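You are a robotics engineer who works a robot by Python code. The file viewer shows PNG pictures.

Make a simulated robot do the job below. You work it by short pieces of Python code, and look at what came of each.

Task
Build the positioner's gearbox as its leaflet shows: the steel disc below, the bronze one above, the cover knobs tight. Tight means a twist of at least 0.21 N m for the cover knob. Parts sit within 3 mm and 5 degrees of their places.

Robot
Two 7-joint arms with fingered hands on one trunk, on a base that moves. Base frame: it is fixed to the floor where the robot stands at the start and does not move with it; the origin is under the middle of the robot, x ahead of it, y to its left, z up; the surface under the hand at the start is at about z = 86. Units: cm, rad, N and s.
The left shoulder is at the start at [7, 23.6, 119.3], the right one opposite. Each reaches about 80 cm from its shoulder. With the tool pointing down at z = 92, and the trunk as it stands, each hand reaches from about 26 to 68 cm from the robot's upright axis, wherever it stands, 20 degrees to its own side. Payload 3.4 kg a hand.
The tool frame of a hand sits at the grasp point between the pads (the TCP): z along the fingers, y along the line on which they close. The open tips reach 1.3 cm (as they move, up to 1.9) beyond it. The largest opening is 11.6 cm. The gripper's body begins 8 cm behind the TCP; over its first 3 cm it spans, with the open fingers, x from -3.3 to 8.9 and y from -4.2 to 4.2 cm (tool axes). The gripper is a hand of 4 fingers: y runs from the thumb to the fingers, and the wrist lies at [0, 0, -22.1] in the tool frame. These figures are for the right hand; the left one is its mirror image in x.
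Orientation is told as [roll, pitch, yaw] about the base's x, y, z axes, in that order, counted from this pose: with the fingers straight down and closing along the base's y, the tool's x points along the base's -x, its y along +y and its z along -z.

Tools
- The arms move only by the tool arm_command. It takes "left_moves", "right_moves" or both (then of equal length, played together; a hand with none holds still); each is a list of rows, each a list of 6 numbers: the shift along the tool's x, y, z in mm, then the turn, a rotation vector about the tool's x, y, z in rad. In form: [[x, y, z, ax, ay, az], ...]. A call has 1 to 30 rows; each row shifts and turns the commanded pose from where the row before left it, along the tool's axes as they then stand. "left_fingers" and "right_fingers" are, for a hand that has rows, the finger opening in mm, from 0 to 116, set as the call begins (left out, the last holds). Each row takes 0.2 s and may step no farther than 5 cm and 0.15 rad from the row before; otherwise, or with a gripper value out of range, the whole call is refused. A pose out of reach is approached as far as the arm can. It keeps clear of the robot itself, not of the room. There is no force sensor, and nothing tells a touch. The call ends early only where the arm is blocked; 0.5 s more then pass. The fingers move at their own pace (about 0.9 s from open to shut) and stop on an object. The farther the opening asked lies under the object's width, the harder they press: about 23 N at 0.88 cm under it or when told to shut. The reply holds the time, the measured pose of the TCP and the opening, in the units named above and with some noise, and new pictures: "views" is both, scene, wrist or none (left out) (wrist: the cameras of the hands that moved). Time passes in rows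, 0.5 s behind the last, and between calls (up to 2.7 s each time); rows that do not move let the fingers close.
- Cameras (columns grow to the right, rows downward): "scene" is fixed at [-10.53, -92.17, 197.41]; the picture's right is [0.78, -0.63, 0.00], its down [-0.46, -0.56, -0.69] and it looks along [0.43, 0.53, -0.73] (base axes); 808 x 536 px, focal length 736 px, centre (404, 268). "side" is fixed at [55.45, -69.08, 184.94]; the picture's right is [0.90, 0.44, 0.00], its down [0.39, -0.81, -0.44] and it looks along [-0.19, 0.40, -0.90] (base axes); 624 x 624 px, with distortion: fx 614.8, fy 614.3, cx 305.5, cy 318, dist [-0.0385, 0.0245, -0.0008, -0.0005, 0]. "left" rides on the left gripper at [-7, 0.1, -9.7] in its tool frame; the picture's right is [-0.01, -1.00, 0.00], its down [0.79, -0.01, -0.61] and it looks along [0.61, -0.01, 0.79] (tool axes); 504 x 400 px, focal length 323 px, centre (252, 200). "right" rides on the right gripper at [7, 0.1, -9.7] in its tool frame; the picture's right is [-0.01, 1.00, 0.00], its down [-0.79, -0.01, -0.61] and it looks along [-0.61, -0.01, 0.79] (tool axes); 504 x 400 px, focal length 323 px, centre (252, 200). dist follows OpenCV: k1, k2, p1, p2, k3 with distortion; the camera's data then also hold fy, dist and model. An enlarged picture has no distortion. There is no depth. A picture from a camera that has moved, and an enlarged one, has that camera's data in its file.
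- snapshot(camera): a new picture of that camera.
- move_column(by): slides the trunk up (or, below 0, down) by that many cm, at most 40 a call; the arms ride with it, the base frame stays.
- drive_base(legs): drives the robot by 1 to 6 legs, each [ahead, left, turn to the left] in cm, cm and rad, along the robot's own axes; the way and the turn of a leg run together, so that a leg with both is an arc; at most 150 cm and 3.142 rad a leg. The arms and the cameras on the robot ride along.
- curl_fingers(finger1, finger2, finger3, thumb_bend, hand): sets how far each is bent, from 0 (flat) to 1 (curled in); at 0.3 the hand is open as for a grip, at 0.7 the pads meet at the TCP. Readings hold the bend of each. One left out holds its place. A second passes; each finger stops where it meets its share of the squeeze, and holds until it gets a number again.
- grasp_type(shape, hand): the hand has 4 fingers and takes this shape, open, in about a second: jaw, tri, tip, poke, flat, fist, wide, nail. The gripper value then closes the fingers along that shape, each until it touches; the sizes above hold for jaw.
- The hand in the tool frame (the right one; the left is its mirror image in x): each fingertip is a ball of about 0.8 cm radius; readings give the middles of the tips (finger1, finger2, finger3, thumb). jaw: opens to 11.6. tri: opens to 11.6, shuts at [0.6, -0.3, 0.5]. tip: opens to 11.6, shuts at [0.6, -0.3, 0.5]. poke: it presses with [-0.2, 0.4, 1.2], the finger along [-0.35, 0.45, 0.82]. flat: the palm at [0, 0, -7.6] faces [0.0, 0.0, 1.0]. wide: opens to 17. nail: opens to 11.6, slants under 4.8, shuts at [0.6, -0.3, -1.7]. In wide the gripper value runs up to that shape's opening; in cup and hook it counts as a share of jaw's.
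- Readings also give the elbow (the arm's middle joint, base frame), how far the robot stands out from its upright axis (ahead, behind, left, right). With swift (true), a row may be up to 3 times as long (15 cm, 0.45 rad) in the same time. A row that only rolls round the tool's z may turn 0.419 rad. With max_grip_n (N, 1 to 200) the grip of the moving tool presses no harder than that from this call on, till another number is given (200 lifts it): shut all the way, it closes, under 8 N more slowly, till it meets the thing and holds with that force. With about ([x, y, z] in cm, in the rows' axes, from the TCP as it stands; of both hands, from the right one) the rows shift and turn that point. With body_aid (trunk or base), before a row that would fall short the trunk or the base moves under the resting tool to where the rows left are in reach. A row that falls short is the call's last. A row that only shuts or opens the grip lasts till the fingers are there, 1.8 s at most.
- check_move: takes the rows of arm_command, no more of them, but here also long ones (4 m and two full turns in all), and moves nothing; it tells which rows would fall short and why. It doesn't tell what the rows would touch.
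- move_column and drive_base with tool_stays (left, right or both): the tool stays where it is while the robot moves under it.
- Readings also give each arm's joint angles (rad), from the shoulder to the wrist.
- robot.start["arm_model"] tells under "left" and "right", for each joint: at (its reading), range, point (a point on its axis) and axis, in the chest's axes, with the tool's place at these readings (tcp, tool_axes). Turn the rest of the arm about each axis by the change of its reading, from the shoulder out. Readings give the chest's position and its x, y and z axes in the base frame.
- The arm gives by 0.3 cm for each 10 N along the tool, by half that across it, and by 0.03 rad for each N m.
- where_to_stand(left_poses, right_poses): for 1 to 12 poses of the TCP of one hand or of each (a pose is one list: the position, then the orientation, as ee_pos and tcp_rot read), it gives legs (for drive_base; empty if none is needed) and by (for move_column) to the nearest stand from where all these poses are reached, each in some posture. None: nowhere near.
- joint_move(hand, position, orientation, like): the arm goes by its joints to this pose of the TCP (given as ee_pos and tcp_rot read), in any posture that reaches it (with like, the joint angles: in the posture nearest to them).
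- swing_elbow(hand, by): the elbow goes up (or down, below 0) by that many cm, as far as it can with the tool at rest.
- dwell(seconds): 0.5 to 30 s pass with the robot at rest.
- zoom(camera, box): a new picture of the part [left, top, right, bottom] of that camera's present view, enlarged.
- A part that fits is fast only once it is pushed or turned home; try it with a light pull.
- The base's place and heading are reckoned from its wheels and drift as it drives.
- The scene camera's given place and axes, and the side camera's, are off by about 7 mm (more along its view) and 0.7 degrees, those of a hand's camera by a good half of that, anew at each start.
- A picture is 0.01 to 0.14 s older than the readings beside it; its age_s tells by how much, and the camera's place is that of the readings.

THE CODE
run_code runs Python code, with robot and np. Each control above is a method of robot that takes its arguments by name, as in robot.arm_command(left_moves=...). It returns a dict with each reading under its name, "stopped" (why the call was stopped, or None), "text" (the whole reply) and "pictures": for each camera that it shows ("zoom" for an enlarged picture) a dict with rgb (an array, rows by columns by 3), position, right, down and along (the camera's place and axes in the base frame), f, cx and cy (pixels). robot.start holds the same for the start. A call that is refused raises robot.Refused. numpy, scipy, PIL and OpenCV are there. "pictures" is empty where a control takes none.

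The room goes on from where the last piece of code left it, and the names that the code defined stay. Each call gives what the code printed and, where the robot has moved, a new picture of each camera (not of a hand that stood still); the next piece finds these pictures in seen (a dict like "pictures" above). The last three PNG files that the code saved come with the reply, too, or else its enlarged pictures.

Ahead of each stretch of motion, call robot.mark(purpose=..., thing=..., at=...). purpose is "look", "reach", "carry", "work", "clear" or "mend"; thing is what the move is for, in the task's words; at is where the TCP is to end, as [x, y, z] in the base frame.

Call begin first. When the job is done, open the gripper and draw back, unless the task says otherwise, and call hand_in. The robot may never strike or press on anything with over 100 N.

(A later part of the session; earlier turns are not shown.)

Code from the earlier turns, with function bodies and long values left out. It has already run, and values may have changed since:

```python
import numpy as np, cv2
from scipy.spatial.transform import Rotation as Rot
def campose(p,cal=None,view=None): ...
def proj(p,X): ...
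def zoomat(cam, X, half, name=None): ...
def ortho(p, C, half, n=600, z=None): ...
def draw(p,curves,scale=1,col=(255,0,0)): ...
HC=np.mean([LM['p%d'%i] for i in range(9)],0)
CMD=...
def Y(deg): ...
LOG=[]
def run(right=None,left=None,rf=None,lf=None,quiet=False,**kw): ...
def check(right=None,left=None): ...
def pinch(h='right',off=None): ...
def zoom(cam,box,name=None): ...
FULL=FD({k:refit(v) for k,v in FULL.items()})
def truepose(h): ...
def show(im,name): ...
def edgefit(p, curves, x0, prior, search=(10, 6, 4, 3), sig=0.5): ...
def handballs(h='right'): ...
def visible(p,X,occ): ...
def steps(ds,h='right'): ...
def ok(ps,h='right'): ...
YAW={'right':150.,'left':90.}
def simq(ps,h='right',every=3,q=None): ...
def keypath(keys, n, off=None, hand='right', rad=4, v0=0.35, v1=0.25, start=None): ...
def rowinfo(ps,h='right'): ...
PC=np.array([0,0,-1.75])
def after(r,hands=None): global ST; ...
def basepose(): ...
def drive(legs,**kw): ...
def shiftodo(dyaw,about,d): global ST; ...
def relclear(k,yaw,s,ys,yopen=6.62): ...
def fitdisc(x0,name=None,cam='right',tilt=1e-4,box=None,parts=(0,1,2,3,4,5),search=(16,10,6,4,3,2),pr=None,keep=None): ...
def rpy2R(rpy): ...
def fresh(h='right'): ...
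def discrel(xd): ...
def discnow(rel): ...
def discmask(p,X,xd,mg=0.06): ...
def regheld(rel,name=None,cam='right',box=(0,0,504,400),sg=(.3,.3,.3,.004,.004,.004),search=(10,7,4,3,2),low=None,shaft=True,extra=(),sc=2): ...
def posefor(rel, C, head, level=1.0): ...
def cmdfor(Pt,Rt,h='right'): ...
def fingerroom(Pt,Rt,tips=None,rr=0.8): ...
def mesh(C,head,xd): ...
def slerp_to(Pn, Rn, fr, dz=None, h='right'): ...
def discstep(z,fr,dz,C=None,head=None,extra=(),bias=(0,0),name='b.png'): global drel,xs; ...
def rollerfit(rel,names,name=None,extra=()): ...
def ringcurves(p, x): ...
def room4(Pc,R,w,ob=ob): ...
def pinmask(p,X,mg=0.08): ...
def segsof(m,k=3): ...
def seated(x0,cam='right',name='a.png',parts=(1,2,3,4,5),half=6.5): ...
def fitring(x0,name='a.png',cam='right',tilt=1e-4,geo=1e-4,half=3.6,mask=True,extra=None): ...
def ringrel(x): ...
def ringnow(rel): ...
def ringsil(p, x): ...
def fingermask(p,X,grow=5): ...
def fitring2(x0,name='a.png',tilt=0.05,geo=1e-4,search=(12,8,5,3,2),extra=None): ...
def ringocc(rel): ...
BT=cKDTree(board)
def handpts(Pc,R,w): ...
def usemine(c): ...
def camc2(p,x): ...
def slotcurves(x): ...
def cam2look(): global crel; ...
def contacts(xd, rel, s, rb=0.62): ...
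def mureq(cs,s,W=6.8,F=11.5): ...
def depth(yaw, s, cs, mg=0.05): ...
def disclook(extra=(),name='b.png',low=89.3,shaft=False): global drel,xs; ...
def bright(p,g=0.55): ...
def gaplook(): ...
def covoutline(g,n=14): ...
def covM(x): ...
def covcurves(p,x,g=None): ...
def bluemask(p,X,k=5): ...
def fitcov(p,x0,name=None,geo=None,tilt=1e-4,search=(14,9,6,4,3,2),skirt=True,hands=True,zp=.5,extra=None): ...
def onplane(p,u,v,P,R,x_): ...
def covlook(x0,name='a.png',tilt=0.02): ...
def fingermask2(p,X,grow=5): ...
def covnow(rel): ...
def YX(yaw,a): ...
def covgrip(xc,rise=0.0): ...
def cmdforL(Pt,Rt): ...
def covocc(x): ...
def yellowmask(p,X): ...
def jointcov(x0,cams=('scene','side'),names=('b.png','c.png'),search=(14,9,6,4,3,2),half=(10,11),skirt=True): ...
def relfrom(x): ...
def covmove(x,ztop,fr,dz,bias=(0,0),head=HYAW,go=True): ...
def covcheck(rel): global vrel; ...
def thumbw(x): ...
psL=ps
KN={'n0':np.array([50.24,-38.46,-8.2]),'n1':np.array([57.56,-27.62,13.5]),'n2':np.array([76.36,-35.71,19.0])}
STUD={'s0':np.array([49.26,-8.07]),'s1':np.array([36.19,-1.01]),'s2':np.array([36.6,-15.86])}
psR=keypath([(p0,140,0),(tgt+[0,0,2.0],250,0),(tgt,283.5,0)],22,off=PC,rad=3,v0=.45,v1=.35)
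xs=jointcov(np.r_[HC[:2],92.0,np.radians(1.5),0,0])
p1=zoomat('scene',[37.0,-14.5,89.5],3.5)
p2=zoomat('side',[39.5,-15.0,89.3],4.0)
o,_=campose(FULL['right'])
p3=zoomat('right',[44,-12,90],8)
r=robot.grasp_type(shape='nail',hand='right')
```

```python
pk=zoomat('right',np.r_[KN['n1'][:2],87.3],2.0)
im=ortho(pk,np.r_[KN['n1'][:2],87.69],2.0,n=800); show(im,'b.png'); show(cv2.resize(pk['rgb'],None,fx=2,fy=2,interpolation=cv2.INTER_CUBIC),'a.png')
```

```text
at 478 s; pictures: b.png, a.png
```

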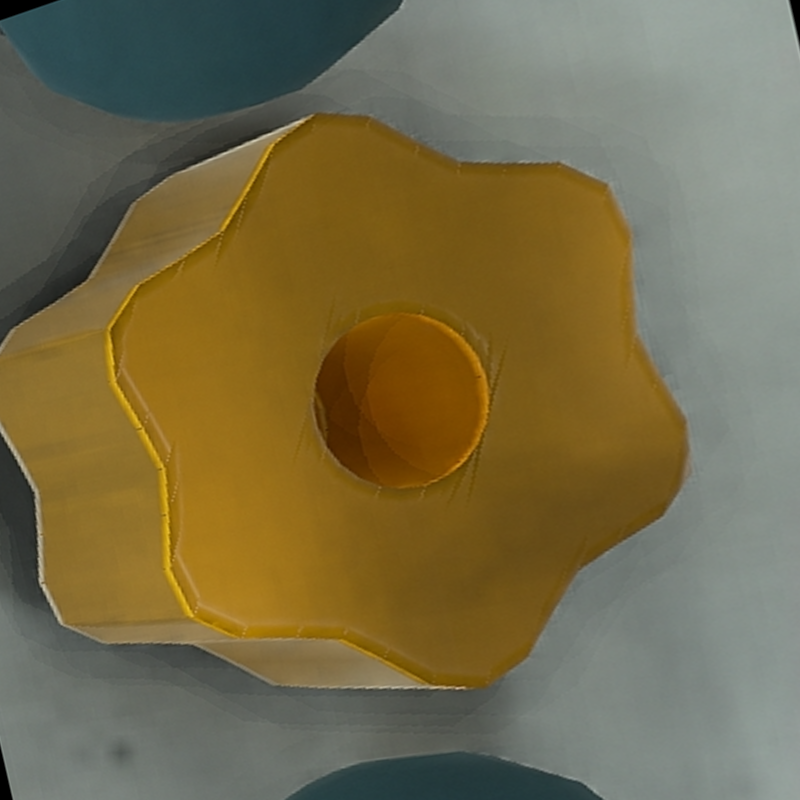

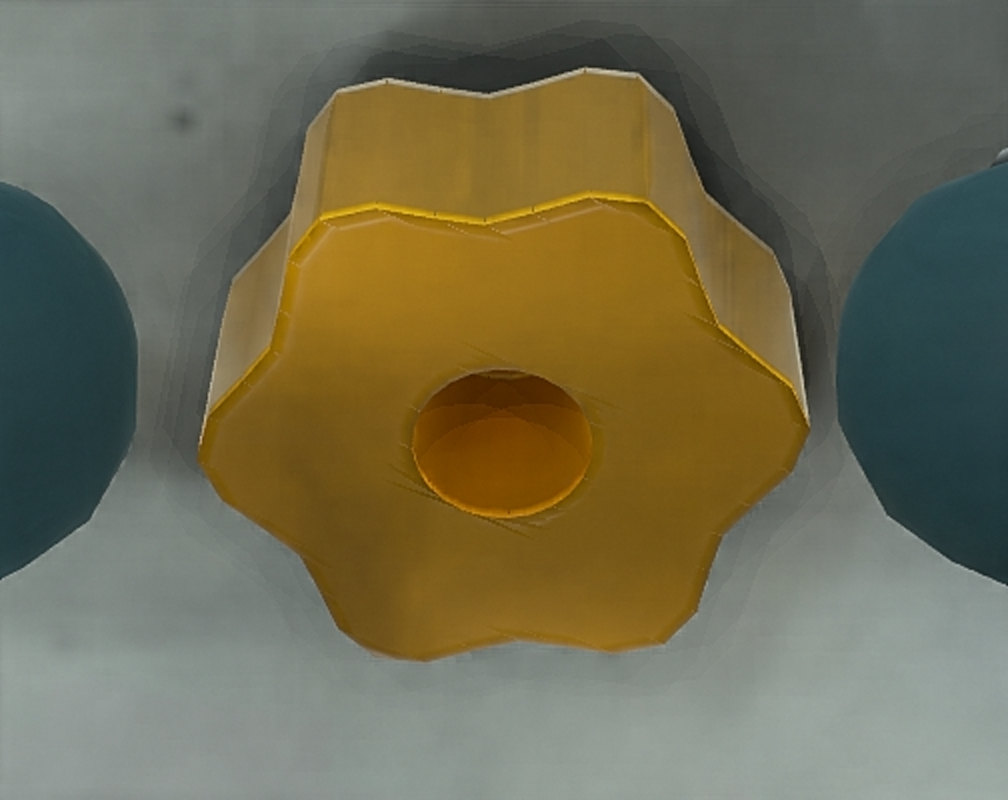

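```python
KG=np.array([1.21,0.26,0.435,1.35])
def knobprof(g,sub=3):
    t=np.radians(np.arange(37)*10.); r=g[0]+g[1]*np.abs(np.cos(3*t)); V=np.stack([r*np.cos(t),r*np.sin(t),0*t],1)
    u=(np.arange(36*sub)+.5)/sub; return np.stack([np.interp(u,np.arange(37),V[:,i]) for i in range(3)],1)
def knobcurves(p,x,g=None):
    g=KG if g is None else g; M=covM(x); t=np.linspace(0,2*np.pi,41)[:-1]; pr=knobprof(g)
    return [x[:3]+c@M.T for c in (pr,g[2]*np.stack([np.cos(t),np.sin(t),0*t],1),pr-[0,0,g[3]])]
def yellowmask(p,X,rad):
    im=np.asarray(p['rgb']).astype(int); m=((im[...,0]-im[...,2])>45).astype(np.uint8); m=cv2.dilate(m,np.ones((2*rad+1,2*rad+1),np.uint8)); uv=np.round(proj(p,X)).astype(int); H,W=m.shape
    ok_=(uv>3).all(1)&(uv[:,0]<W-3)&(uv[:,1]<H-3); out=np.zeros(len(X),bool); out[ok_]=m[uv[ok_,1],uv[ok_,0]]>0; return out
def tealmask(p,X,rad):
    im=np.asarray(p['rgb']).astype(float)+8; m=((im[...,1]/im[...,0]>1.3)&(im[...,2]/im[...,1]<1.35)).astype(np.uint8); m=cv2.morphologyEx(m,cv2.MORPH_OPEN,np.ones((5,5),np.uint8)); m=cv2.dilate(m,np.ones((2*rad+1,2*rad+1),np.uint8)); uv=np.round(proj(p,X)).astype(int); H,W=m.shape
    uv[:,0]=np.clip(uv[:,0],0,W-1); uv[:,1]=np.clip(uv[:,1],0,H-1); return m[uv[:,1],uv[:,0]]>0
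def fitknob(p,x0,name=None,geo=None,tilt=1e-4,zp=1e-3,search=(14,9,6,4,3,2),hands=False,quiet=False):
    x0=np.array(x0,float); cs=knobcurves(p,x0); o,_=campose(p); d=o-x0[:3]; d[2]=0; d/=np.linalg.norm(d)
    rad=cs[0]-x0[:3]; rad/=np.linalg.norm(rad,axis=1)[:,None]; near=rad@d
    occ=handballs('right') if hands else []
    vis=lambda c:visible(p,c,occ)&~tealmask(p,c,6)
    sg=[(0,s) for s in segsof(vis(cs[0]))]+[(1,s) for s in segsof(vis(cs[1]))]+[(2,s) for s in segsof(vis(cs[2])&(near>0.8))]
    cv=lambda x:(lambda cs:[cs[i][s] for i,s in sg])(knobcurves(p,x,x[6:] if geo else None))
    pr=np.array([.5,.5,zp,.2,tilt,tilt]); x1=x0[:6]
    if geo: pr=np.r_[pr,geo]; x1=np.r_[x1,KG]
    x,e,inl=edgefit(p,cv,x1,pr,search=search)
    if not quiet: print(p['cam'],'knob',x[:3].round(3),'head',np.degrees(x[3]).round(2),'tilt',x[4:6].round(4),x[6:].round(3),round(e,2),round(inl,2))
    if name: show(draw(p,cv(x),2 if p['rgb'].shape[1]<600 else 1),name)
    return x
xk=fitknob(pk,np.r_[KN['n1'][:2],87.69,np.radians(15),0,0],'a.png',geo=[.05,.05,.05,.2])
Pq,Rq=truepose('right'); print(Rq.T@(xk[:3]-Pq), Pq, Rot.from_matrix(Rq@Y(283.5).T).as_rotvec().round(4))
```

```text
right knob [ 57.557 -27.627  87.69 ] head 16.23 tilt [0. 0.] [1.145 0.336 0.438 1.318] 0.5 0.62
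[-0.149  -0.0101  0.7799] [ 57.533 -27.48   88.47 ] [ 0.0009  0.0003 -0.0013]
at 478 s; pictures: a.png
```

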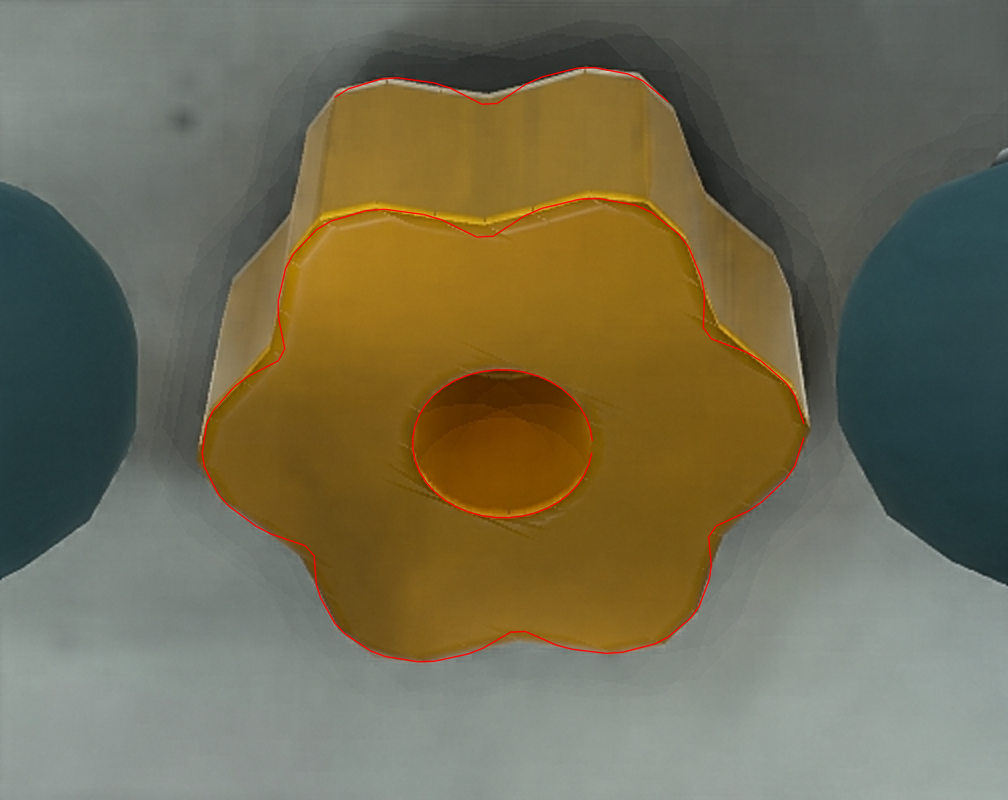

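```python
KG=np.array([1.49,1.435,0.437,1.32,1.29,1.22])
def knobprof(g,sub=3):
    t=np.radians(np.arange(37)*10.); r=np.array([g[0],g[1],g[4],g[5],g[4],g[1]]*6+[g[0]]); V=np.stack([r*np.cos(t),r*np.sin(t),0*t],1)
    u=(np.arange(36*sub)+.5)/sub; return np.stack([np.interp(u,np.arange(37),V[:,i]) for i in range(3)],1)
xk=fitknob(pk,xk[:6],'a.png',geo=[.05,.05,.05,.2,.05,.05]); KG=xk[6:].copy(); xk=xk[:6]
```

```text
right knob [ 57.557 -27.626  87.69 ] head 16.24 tilt [0. 0.] [1.499 1.431 0.439 1.312 1.296 1.229] 0.12 0.99
at 478 s; pictures: a.png
```

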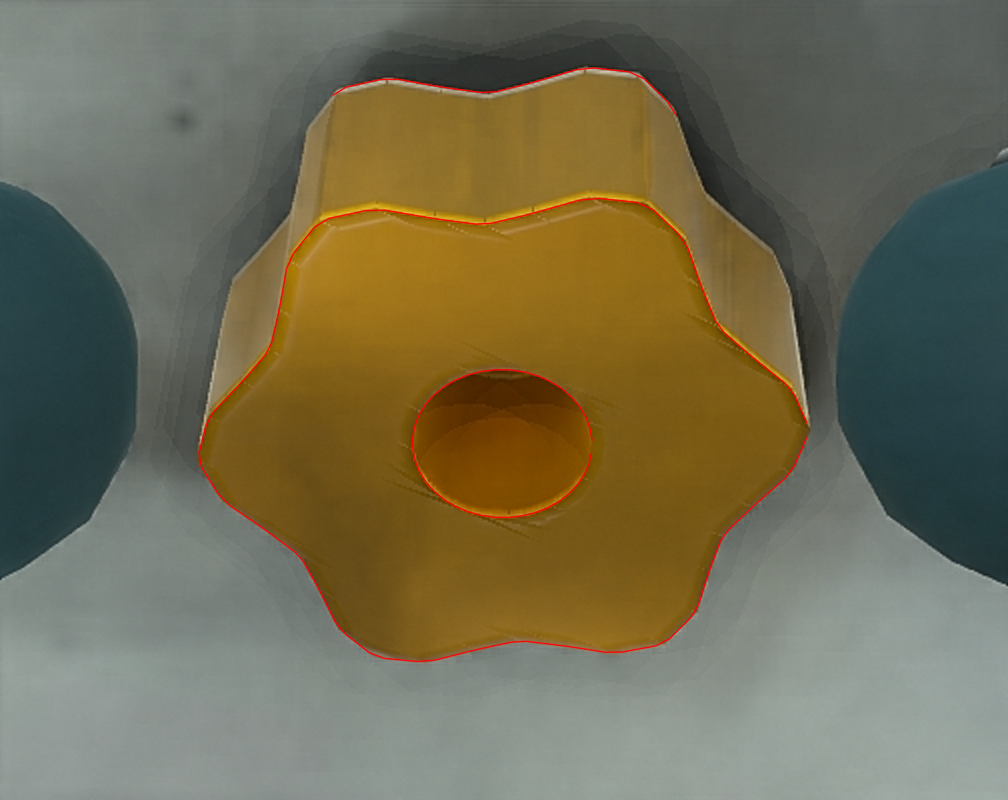

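```python
def knobgrab(xk,yaw,zc=85.25):
    Pq,Rq=truepose('right'); Pc,Rc=CMD['right']; Pn=np.r_[Pc[:2]+xk[:2]-Pq[:2],zc]
    ps=slerp_to(Pn,Y(yaw),[.45,.85,1,1],[.2,.55,.87,1]); run(right=ps); YAW['right']=yaw
def knoblook(x0,name='a.png',tilt=0.03,zp=0.2,half=2.6,search=(24,14,9,6,4,3,2)):
    fresh('right'); p=zoomat('right',x0[:3]-[0,0,.5],half); x=fitknob(p,x0,None,tilt=tilt,zp=zp,search=search,quiet=True); x=fitknob(p,x,name,tilt=tilt,zp=zp,search=(6,4,3,2))
    Pq,Rq=truepose('right'); M=covM(x); rel=(Rq.T@(x[:3]-Pq),Rq.T@M[:,0],Rq.T@M[:,2]); print('in tool',rel[0].round(3),'lobe',np.degrees(np.arctan2(rel[1][1],rel[1][0])).round(1),'axis',rel[2].round(4)); return x,rel
knobgrab(xk,286.2)
x_,rel=knoblook(xk,tilt=1e-4,zp=1e-3)
```

```text
right t 478.7 pos [ 57.572 -27.74   85.51 ] rpy [-0.004, 0.0, -1.2945] err [-0.04  0.18  0.26] [-0.001  0.004 -0.006] w 2.6 stop None
   tips [[1.88, 2.06, -1.77], [-2.04, 2.06, -1.69], [-1.82, -2.11, -1.76], [1.94, -2.06, -1.76]] q [1.333, 1.408, -1.445, 1.96, -1.648, 1.484, -2.168] chest [2.6, -26.27, 111.97]
right knob [ 57.606 -27.694  87.691] head 16.09 tilt [0.0001 0.    ] [] 0.33 0.86
in tool [ 0.034  0.036 -2.181] lobe 89.7 axis [-0.0007 -0.0042 -1.    ]
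at 479 s; pictures: scene, right, side, a.png
```

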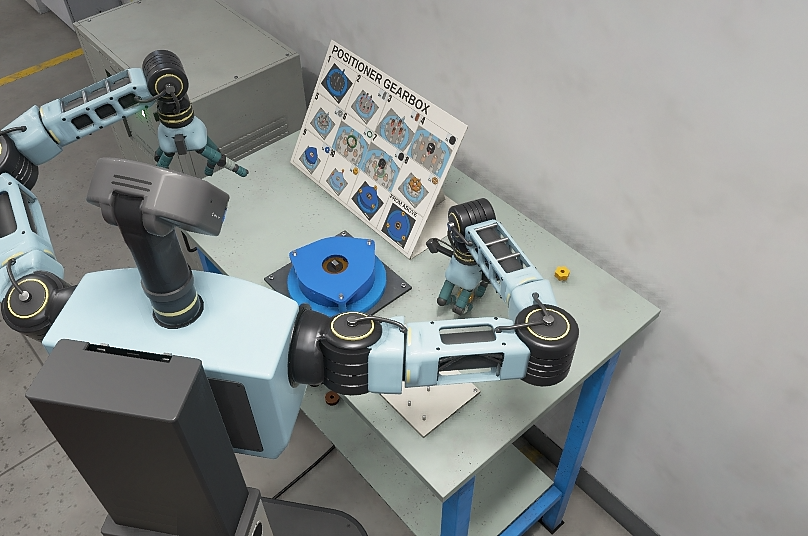

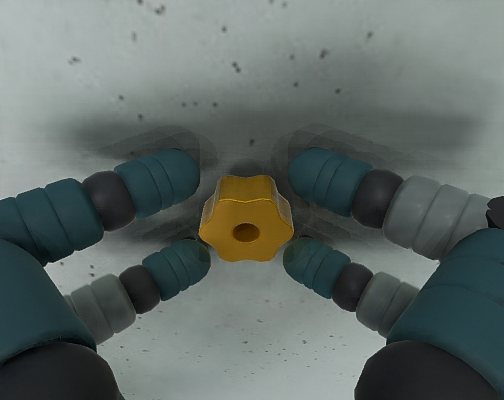

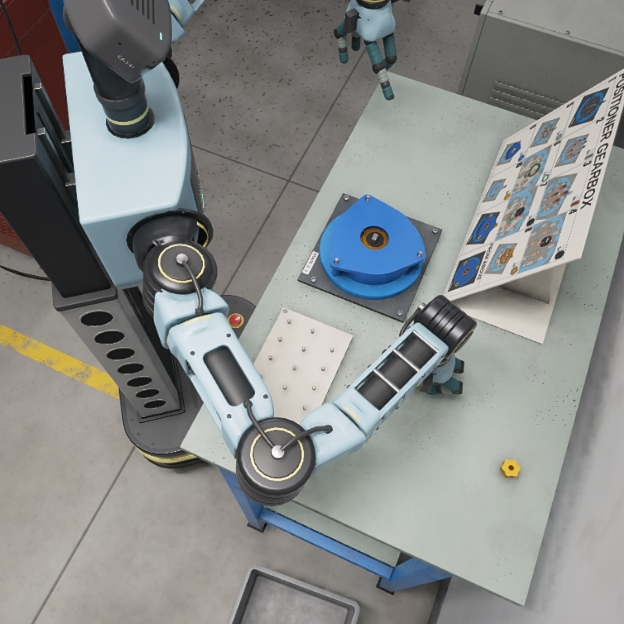

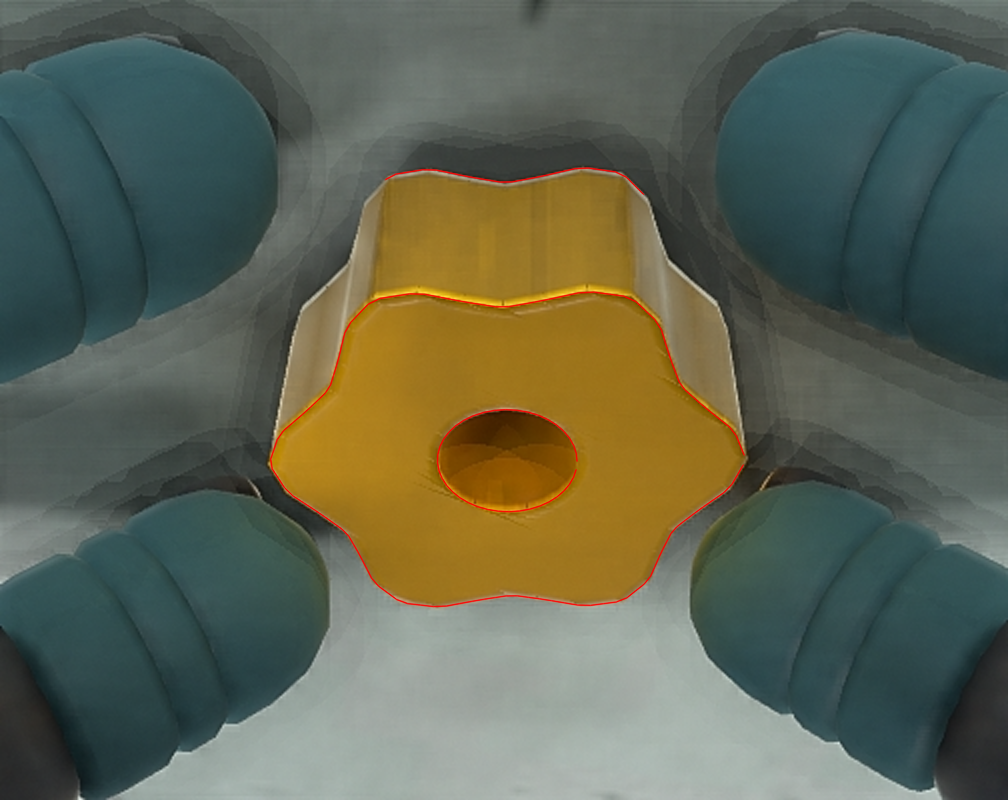

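```python
x_,rel=knoblook(xk,None,tilt=1e-4,zp=0.3)
run(right=steps([[0,0,-0.2],[0,0,-0.2],[0,0,-0.2]]),rf=0)
x_,rel=knoblook(x_)
```

```text
right knob [ 57.603 -27.682  87.707] head 16.09 tilt [0.0001 0.    ] [] 0.23 0.83
in tool [ 0.046  0.037 -2.197] lobe 89.7 axis [-0.0007 -0.0042 -1.    ]
right t 479.9 pos [ 57.492 -27.709  85.34 ] rpy [-0.002, 0.0, -1.2945] err [-0.12  0.21  0.29] [-0.001  0.002 -0.006] w 0.03 stop None
   tips [[1.84, 0.94, -1.77], [-1.86, 0.84, -1.76], [-1.89, -0.97, -1.79], [1.87, -0.86, -1.65]] q [1.33, 1.408, -1.447, 1.96, -1.651, 1.478, -2.166] chest [2.58, -26.26, 111.97]
right knob [ 57.551 -27.689  87.753] head 18.02 tilt [0.0138 0.0002] [] 0.27 0.79
in tool [ 0.003  0.058 -2.413] lobe 87.8 axis [-0.0133 -0.0053 -0.9999]
at 480 s; pictures: scene, right, side, a.png
```

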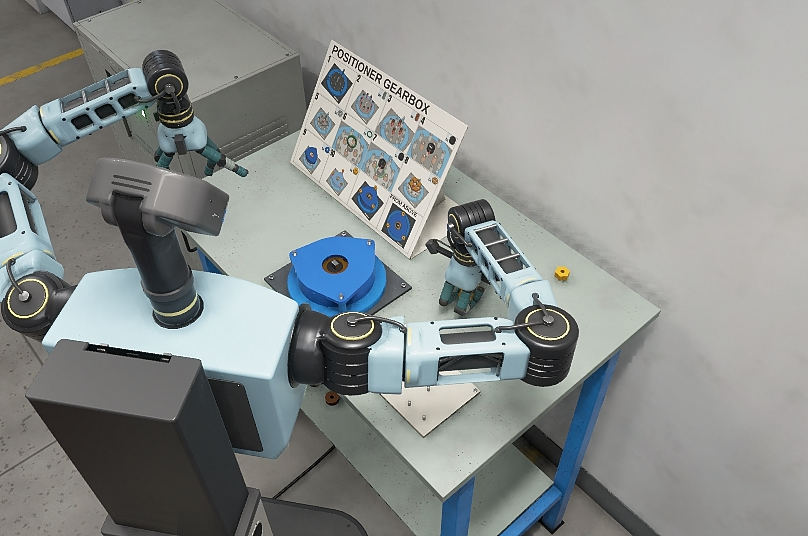

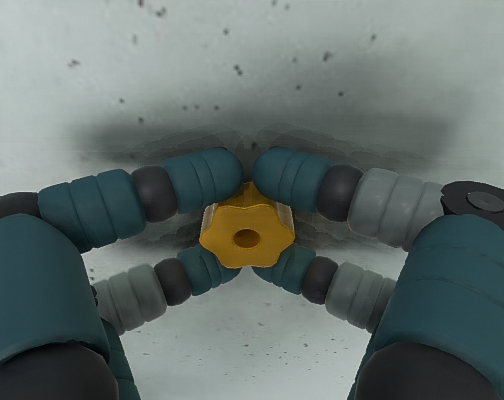

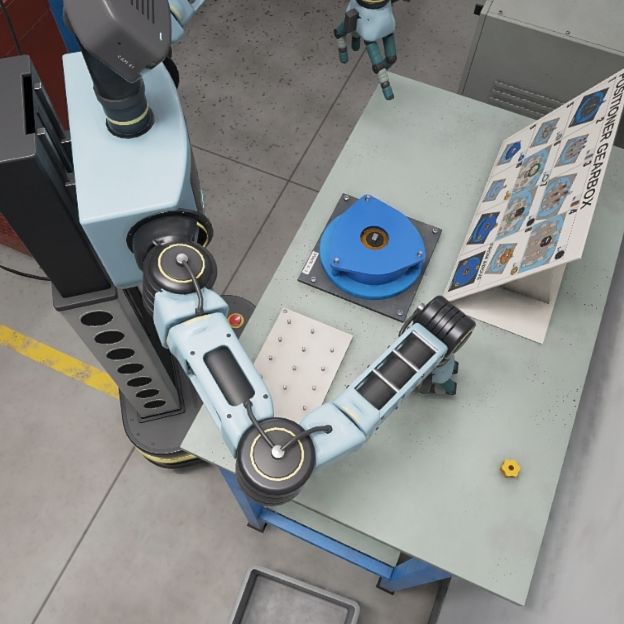

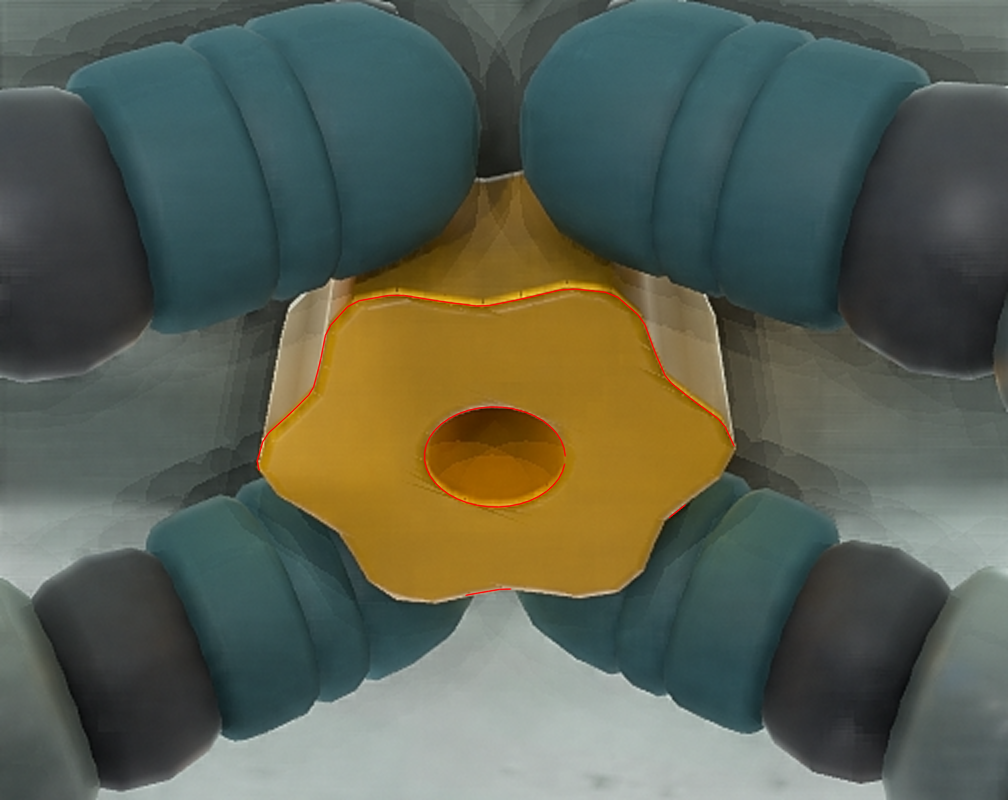

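```python
print(robot.check_move(right_moves=[[0,0,0,0,0,0]])['text'])
s_=robot.snapshot(camera='right'); print({k:v for k,v in s_.items() if k not in('pictures',)})
p=zoomat('right',x_[:3]-[0,0,.7],1.8); show(cv2.resize(p['rgb'],None,fx=2,fy=2,interpolation=cv2.INTER_CUBIC),'a.png')
for e in LOG[-4:]: print(e['clock'],e['right_grip_width'],e['right_fingertips'],e.get('right_bend'))
for e in LOG:
    if 290<e['clock']<320 or 385<e['clock']<402: print(e['clock'],e['right_grip_width'],e['right_fingertips'],e.get('right_bend'))
```

```text
every row is in reach
right fingertips at the last pose, as now bent (base frame): [[58.2, -25.4, 86.9], [59.1, -29.1, 86.9], [57.4, -29.6, 86.9], [56.4, -25.9, 86.9]]
{'stopped': None, 'text': 'taken', 'taken': ''}
472.6 11.6 [[1.86, 6.6, 0.51], [-1.95, 6.65, 0.54], [-1.9, -6.67, 0.4], [1.97, -6.54, 0.45]] [0.3, 0.3, 0.3, 0.28]
477.5 2.6 [[1.88, 2.06, -1.77], [-2.04, 2.06, -1.69], [-1.82, -2.11, -1.76], [1.94, -2.06, -1.76]] [0.65, 0.65, 0.66, 0.48]
478.7 2.6 [[1.88, 2.06, -1.77], [-2.04, 2.06, -1.69], [-1.82, -2.11, -1.76], [1.94, -2.06, -1.76]] [0.65, 0.65, 0.66, 0.48]
479.9 0.03 [[1.84, 0.94, -1.77], [-1.86, 0.84, -1.76], [-1.89, -0.97, -1.79], [1.87, -0.86, -1.65]] [0.74, 0.74, 0.74, 0.53]
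290.9 2.58 [[1.91, 2.15, -1.79], [-1.96, 2.1, -1.83], [-1.93, -2.05, -1.78], [1.88, -2.06, -1.85]] [0.65, 0.66, 0.66, 0.48]
292.3 0.83 [[1.83, 1.18, -1.81], [-1.91, 1.23, -1.76], [-1.91, -1.17, -1.78], [1.87, -1.08, -1.79]] [0.73, 0.73, 0.73, 0.48]
293.6 0.83 [[1.83, 1.18, -1.81], [-1.91, 1.23, -1.76], [-1.91, -1.17, -1.78], [1.87, -1.08, -1.79]] [0.73, 0.73, 0.73, 0.48]
298.9 0.01 [[1.87, 0.56, -1.78], [-1.91, 0.6, -1.84], [-1.88, -0.56, -1.69], [1.89, -0.54, -1.81]] [0.76, 0.76, 0.76, 0.55]
302.9 2.51 [[1.96, 2.11, -1.75], [-1.96, 2.06, -1.71], [-1.93, -2.09, -1.77], [1.85, -2.06, -1.76]] [0.65, 0.66, 0.66, 0.48]
304.1 2.51 [[1.96, 2.11, -1.75], [-1.96, 2.06, -1.71], [-1.93, -2.09, -1.77], [1.85, -2.06, -1.76]] [0.65, 0.66, 0.66, 0.48]
305.5 0.75 [[1.87, 0.98, -1.9], [-1.9, 1.07, -1.86], [-1.85, -1.12, -1.74], [1.94, -0.99, -1.92]] [0.74, 0.74, 0.74, 0.48]
306.4 0.75 [[1.87, 0.98, -1.9], [-1.9, 1.07, -1.86], [-1.85, -1.12, -1.74], [1.94, -0.99, -1.92]] [0.74, 0.74, 0.74, 0.48]
308.2 0.72 [[1.87, 0.98, -1.9], [-1.9, 1.07, -1.86], [-1.85, -1.12, -1.74], [1.94, -0.99, -1.92]] [0.74, 0.74, 0.74, 0.48]
310.9 0.7 [[1.87, 0.98, -1.9], [-1.9, 1.07, -1.86], [-1.85, -1.12, -1.74], [1.94, -0.99, -1.92]] [0.74, 0.74, 0.74, 0.49]
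314.7 0.67 [[1.87, 0.98, -1.9], [-1.9, 1.07, -1.86], [-1.86, -1.09, -1.92], [1.94, -0.99, -1.92]] [0.74, 0.74, 0.74, 0.49]
315.4 0.67 [[1.87, 0.98, -1.9], [-1.9, 1.07, -1.86], [-1.86, -1.09, -1.92], [1.85, -1.06, -1.81]] [0.74, 0.74, 0.74, 0.49]
316.3 0.67 [[1.87, 0.98, -1.9], [-1.9, 1.07, -1.86], [-1.86, -1.09, -1.92], [1.86, -0.98, -1.82]] [0.74, 0.74, 0.74, 0.49]
317.2 0.67 [[1.87, 0.98, -1.9], [-1.9, 1.07, -1.86], [-1.86, -1.09, -1.92], [1.86, -0.98, -1.82]] [0.74, 0.74, 0.74, 0.49]
318.8 2.06 [[1.86, 1.82, -1.67], [-1.92, 1.84, -1.74], [-1.93, -2.06, -1.7], [1.84, -1.83, -1.79]] [0.68, 0.68, 0.67, 0.48]
385.9 2.51 [[1.97, 2.01, -1.84], [-1.91, 2.0, -1.83], [-1.86, -2.09, -1.68], [1.89, -1.97, -1.76]] [0.66, 0.66, 0.66, 0.48]
387.5 2.51 [[1.97, 2.01, -1.84], [-1.91, 2.0, -1.83], [-1.86, -2.09, -1.68], [1.89, -1.97, -1.76]] [0.66, 0.66, 0.66, 0.48]
389.3 0.76 [[1.85, 0.96, -1.9], [-1.91, 0.96, -1.91], [-1.9, -1.11, -1.9], [1.93, -1.01, -1.89]] [0.74, 0.74, 0.74, 0.48]
390.5 0.69 [[1.9, 0.79, -2.01], [-1.91, 0.96, -1.91], [-1.86, -1.06, -1.92], [1.91, -0.93, -2.06]] [0.75, 0.74, 0.74, 0.49]
394.2 0.67 [[1.83, 0.73, -2.03], [-1.91, 0.96, -1.91], [-1.86, -1.06, -1.92], [1.91, -0.93, -2.06]] [0.75, 0.75, 0.74, 0.49]
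395.8 0.68 [[1.83, 0.73, -2.03], [-1.91, 0.96, -1.91], [-1.86, -1.06, -1.92], [1.91, -0.93, -2.06]] [0.75, 0.75, 0.74, 0.49]
397.9 0.66 [[1.83, 0.73, -2.03], [-1.91, 0.96, -1.91], [-1.86, -1.06, -1.92], [1.91, -0.93, -2.06]] [0.75, 0.75, 0.74, 0.49]
400.7 1.81 [[1.96, 1.68, -1.65], [-1.84, 1.7, -1.72], [-1.93, -1.67, -1.71], [1.89, -1.76, -1.74]] [0.69, 0.69, 0.69, 0.48]
at 480 s; pictures: scene, side, a.png
```

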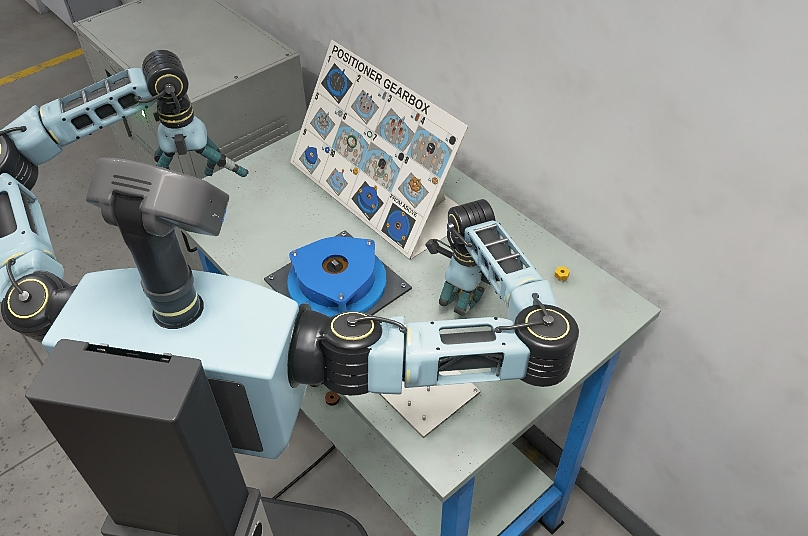

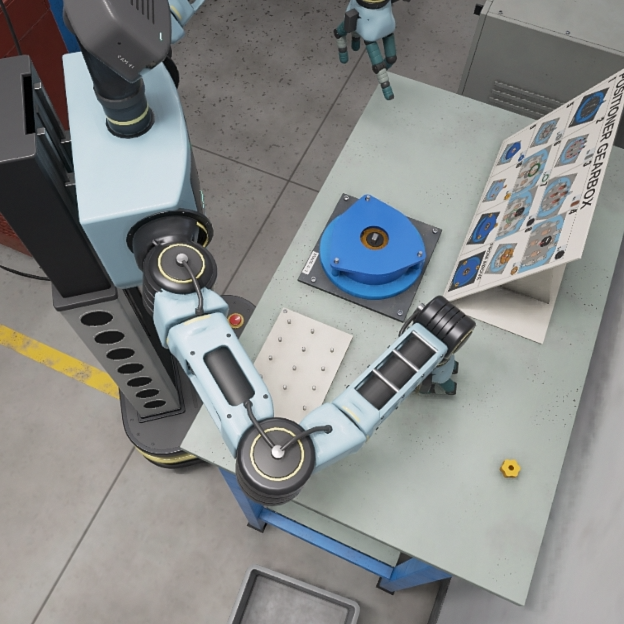

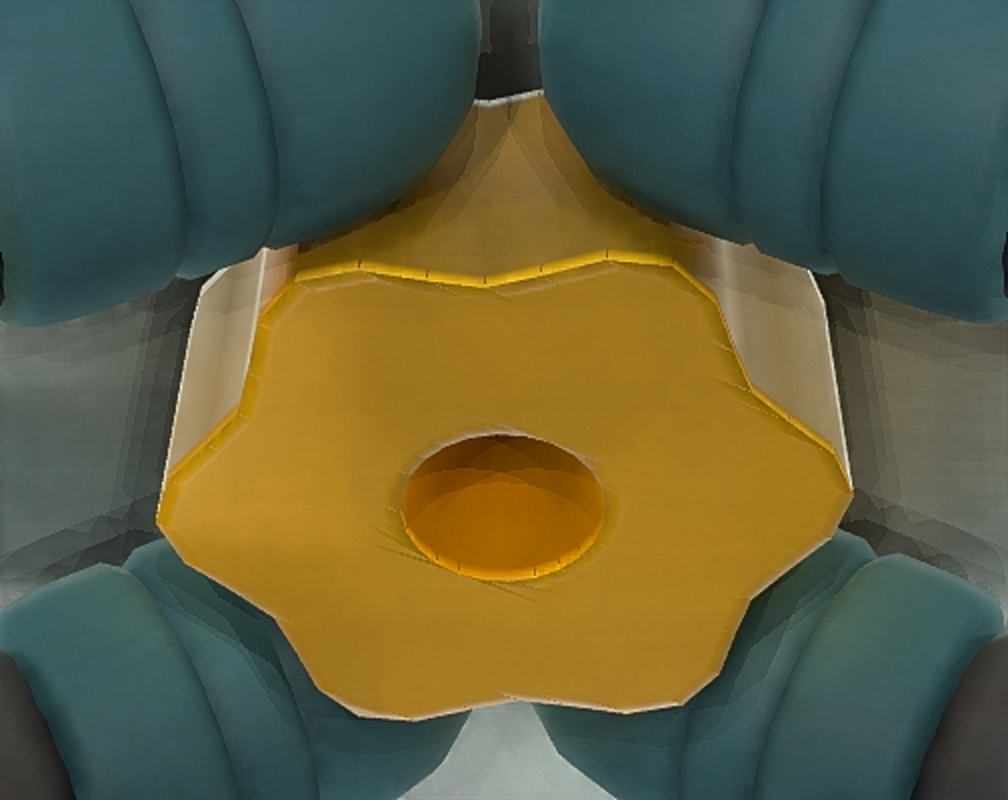

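```python
xs=jointcov(xs,names=(None,None))
t_=np.linspace(0,2*np.pi,25)[:-1]; circ=np.stack([np.cos(t_),np.sin(t_),0*t_],1)
STOP={}
for k,s in STUD.items():
    ob=[]; ims=[]
    for cam in('side','scene'):
        p=zoomat(cam,np.r_[s,92.8],2); x,e,inl=edgefit(p,lambda x:[np.r_[x[:2],92.8]+x[2]*circ],np.r_[s,0.28],np.array([.2,.2,.05]),search=(5,4,3,2)); uv=proj(p,np.r_[x[:2],92.8]); print(k,cam,x.round(3),round(e,2),round(inl,2))
        im=draw(p,[np.r_[x[:2],92.8]+x[2]*circ],4); u,v=(uv*4).astype(int); ims.append(im[v-130:v+170,u-150:u+150]); ob.append((p,uv))
    STOP[k]=ims
show(np.vstack([np.hstack([STOP[k][i] for k in STUD]) for i in(0,1)]),'a.png')
p0=pinch('right',PC); hov=np.r_[STUD['s0']+[0.05,-0.2],93.0+1.75]
psR=keypath([(p0,286.2,0),(p0+[0,0,5],286.2,0),(np.r_[52,-18,97.0],325,0),(hov+[0,0,2.3],345,0),(hov,345,0)],20,off=PC,rad=3,v0=.2,v1=.25)
rowinfo(psR); q=simq(psR,every=4)
print([round((BT.query(handpts(P+R@PC,R,0.3)[0])[0]-handpts(P+R@PC,R,0.3)[1]).min(),1) for P,R in psR])
print([round((BT.query(handpts(hov-[0,0,2],Y(a),2.6)[0])[0]-handpts(hov-[0,0,2],Y(a),2.6)[1]).min(),1) for a in range(0,360,20)])
print(check(right=psR)[:200])
```

```text
joint cover [40.638 -8.358 92.087] off [-0.047 -0.047] head 1.65 tilt [-0.001  -0.0008] med 0.2
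s0 side [49.253 -8.07   0.295] 0.06 1.0
s0 scene [49.287 -8.044  0.302] 0.24 0.83
s1 side [36.187 -0.998  0.293] 0.07 1.0
s1 scene [36.192 -0.951  0.311] 0.38 0.79
s2 side [ 36.6   -15.849   0.297] 0.04 1.0
s2 scene [ 36.603 -15.845   0.296] 0.04 1.0
max step 19.0 max turn 0.082 n 20
0 [ 1.33  1.42 -1.45  1.95 -1.64  1.48 -2.19] 0.01 elbow [ 45. -56. 111.] wrist [ 58. -28. 108.]
4 [ 1.42  1.38 -1.38  1.98 -1.58  1.62 -2.24] 0.0 elbow [ 46. -55. 111.] wrist [ 57. -26. 113.]
8 [ 1.47  1.23 -1.35  1.99 -1.55  1.7  -2.41] 0.0 elbow [ 48. -51. 112.] wrist [ 54. -21. 116.]
12 [ 1.51  1.03 -1.34  1.93 -1.53  1.75 -2.58] 0.0 elbow [ 49. -46. 112.] wrist [ 51. -16. 117.]
16 [ 1.53  0.8  -1.36  1.78 -1.56  1.75 -2.73] 0.0 elbow [ 50. -39. 112.] wrist [ 50.  -9. 117.]
19 [ 1.5   0.76 -1.39  1.76 -1.6   1.71 -2.76] 0.0 elbow [ 50. -38. 111.] wrist [ 49.  -8. 115.]
[np.float64(5.6), np.float64(5.7), np.float64(5.7), np.float64(5.7), np.float64(5.7), np.float64(6.2), np.float64(5.3), np.float64(4.3), np.float64(3.9), np.float64(4.0), np.float64(3.4), np.float64(3.4), np.float64(4.0), np.float64(4.6), np.float64(5.3), np.float64(5.9), np.float64(6.2), np.float64(6.2), np.float64(6.0), np.float64(5.8)]
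[np.float64(5.9), np.float64(4.7), np.float64(3.1), np.float64(2.1), np.float64(1.9), np.float64(1.9), np.float64(2.0), np.float64(2.8), np.float64(2.5), np.float64(2.9), np.float64(2.5), np.float64(2.7), np.float64(2.1), np.float64(1.9), np.float64(1.9), np.float64(2.0), np.float64(2.8), np.float64(4.2)]
every row is in reach
right fingertips at the last pose, as now bent (base frame): [[47.8, -6.4, 94.8], [51.5, -7.5, 94.8], [51.0, -9.2, 94.8], [47.4, -8.2, 94.8]]
at 480 s; pictures: scene, side, a.png
```

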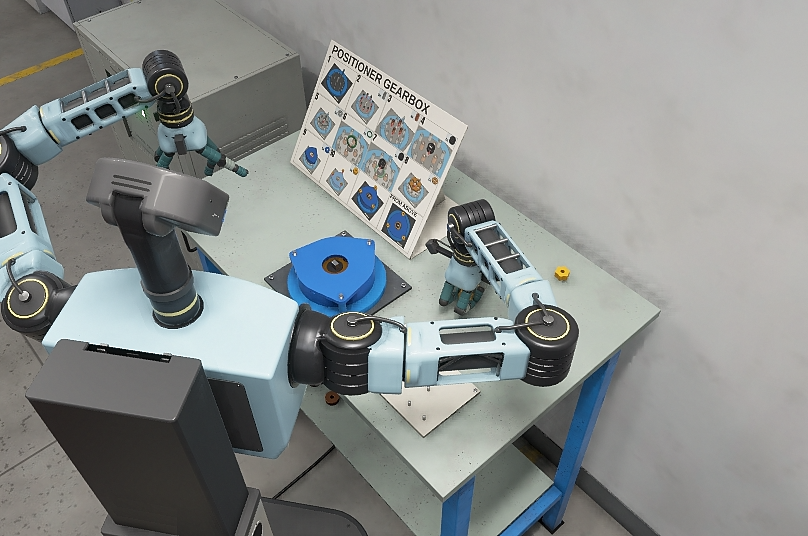

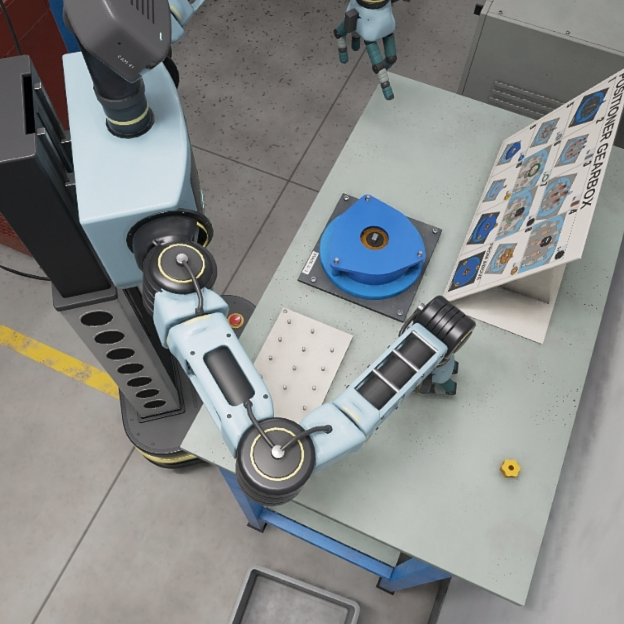

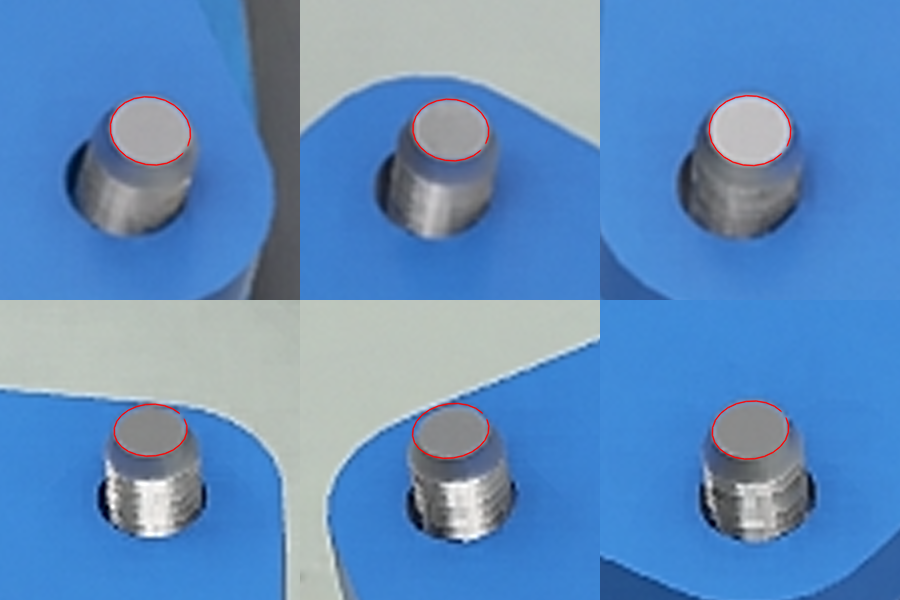

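```python
psR=keypath([(p0,286.2,0),(p0+[0,0,5],286.2,0),(np.r_[52,-18,97.0],327,0),(hov+[0,0,2.3],350,0),(hov,350,0)],20,off=PC,rad=3,v0=.2,v1=.25); ok(psR)
robot.mark(purpose='carry',thing='cover knob',at=[49.26,-8.07,91.9])
run(right=psR); YAW['right']=350
def knobnow(rel):
    fresh('right'); P,R=truepose('right'); u=R@rel[1]; n=R@rel[2]; return np.r_[P+R@rel[0],np.arctan2(u[1],u[0]),-n[1],n[0]]
x_,rel=knoblook(knobnow(rel))
pR=zoom('right',[0,0,504,400]); xc=fitcov(pR,xs,'b.png',tilt=1e-4,skirt=False,hands=True,zp=.3)
zoomat('scene',np.r_[STUD['s0'],93.5],5,'c.png')
```

```text
right t 485.2 pos [49.252 -7.95  93.01 ] rpy [0.001, -0.005, -0.1805] err [-0.06  0.32  0.01] [ 0.    -0.005 -0.006] w 0.0 stop None
   tips [[1.87, 0.3, -2.04], [-1.92, 0.34, -1.97], [-1.8, -0.25, -2.02], [1.85, -0.27, -2.0]] q [1.499, 0.747, -1.382, 1.763, -1.604, 1.717, -2.826] chest [2.59, -26.09, 111.92]
right knob [49.261 -7.971 95.695] head 65.45 tilt [-0.0209 -0.045 ] [] 0.32 0.72
in tool [-0.027 -0.018 -2.685] lobe 104.2 axis [ 0.0427  0.0131 -0.999 ]
right cover [40.619 -8.135 92.267] head -0.91 tilt [-0.001  -0.0008] [] 0.32 0.74
at 485 s; pictures: scene, right, side, a.png, b.png, c.png
```

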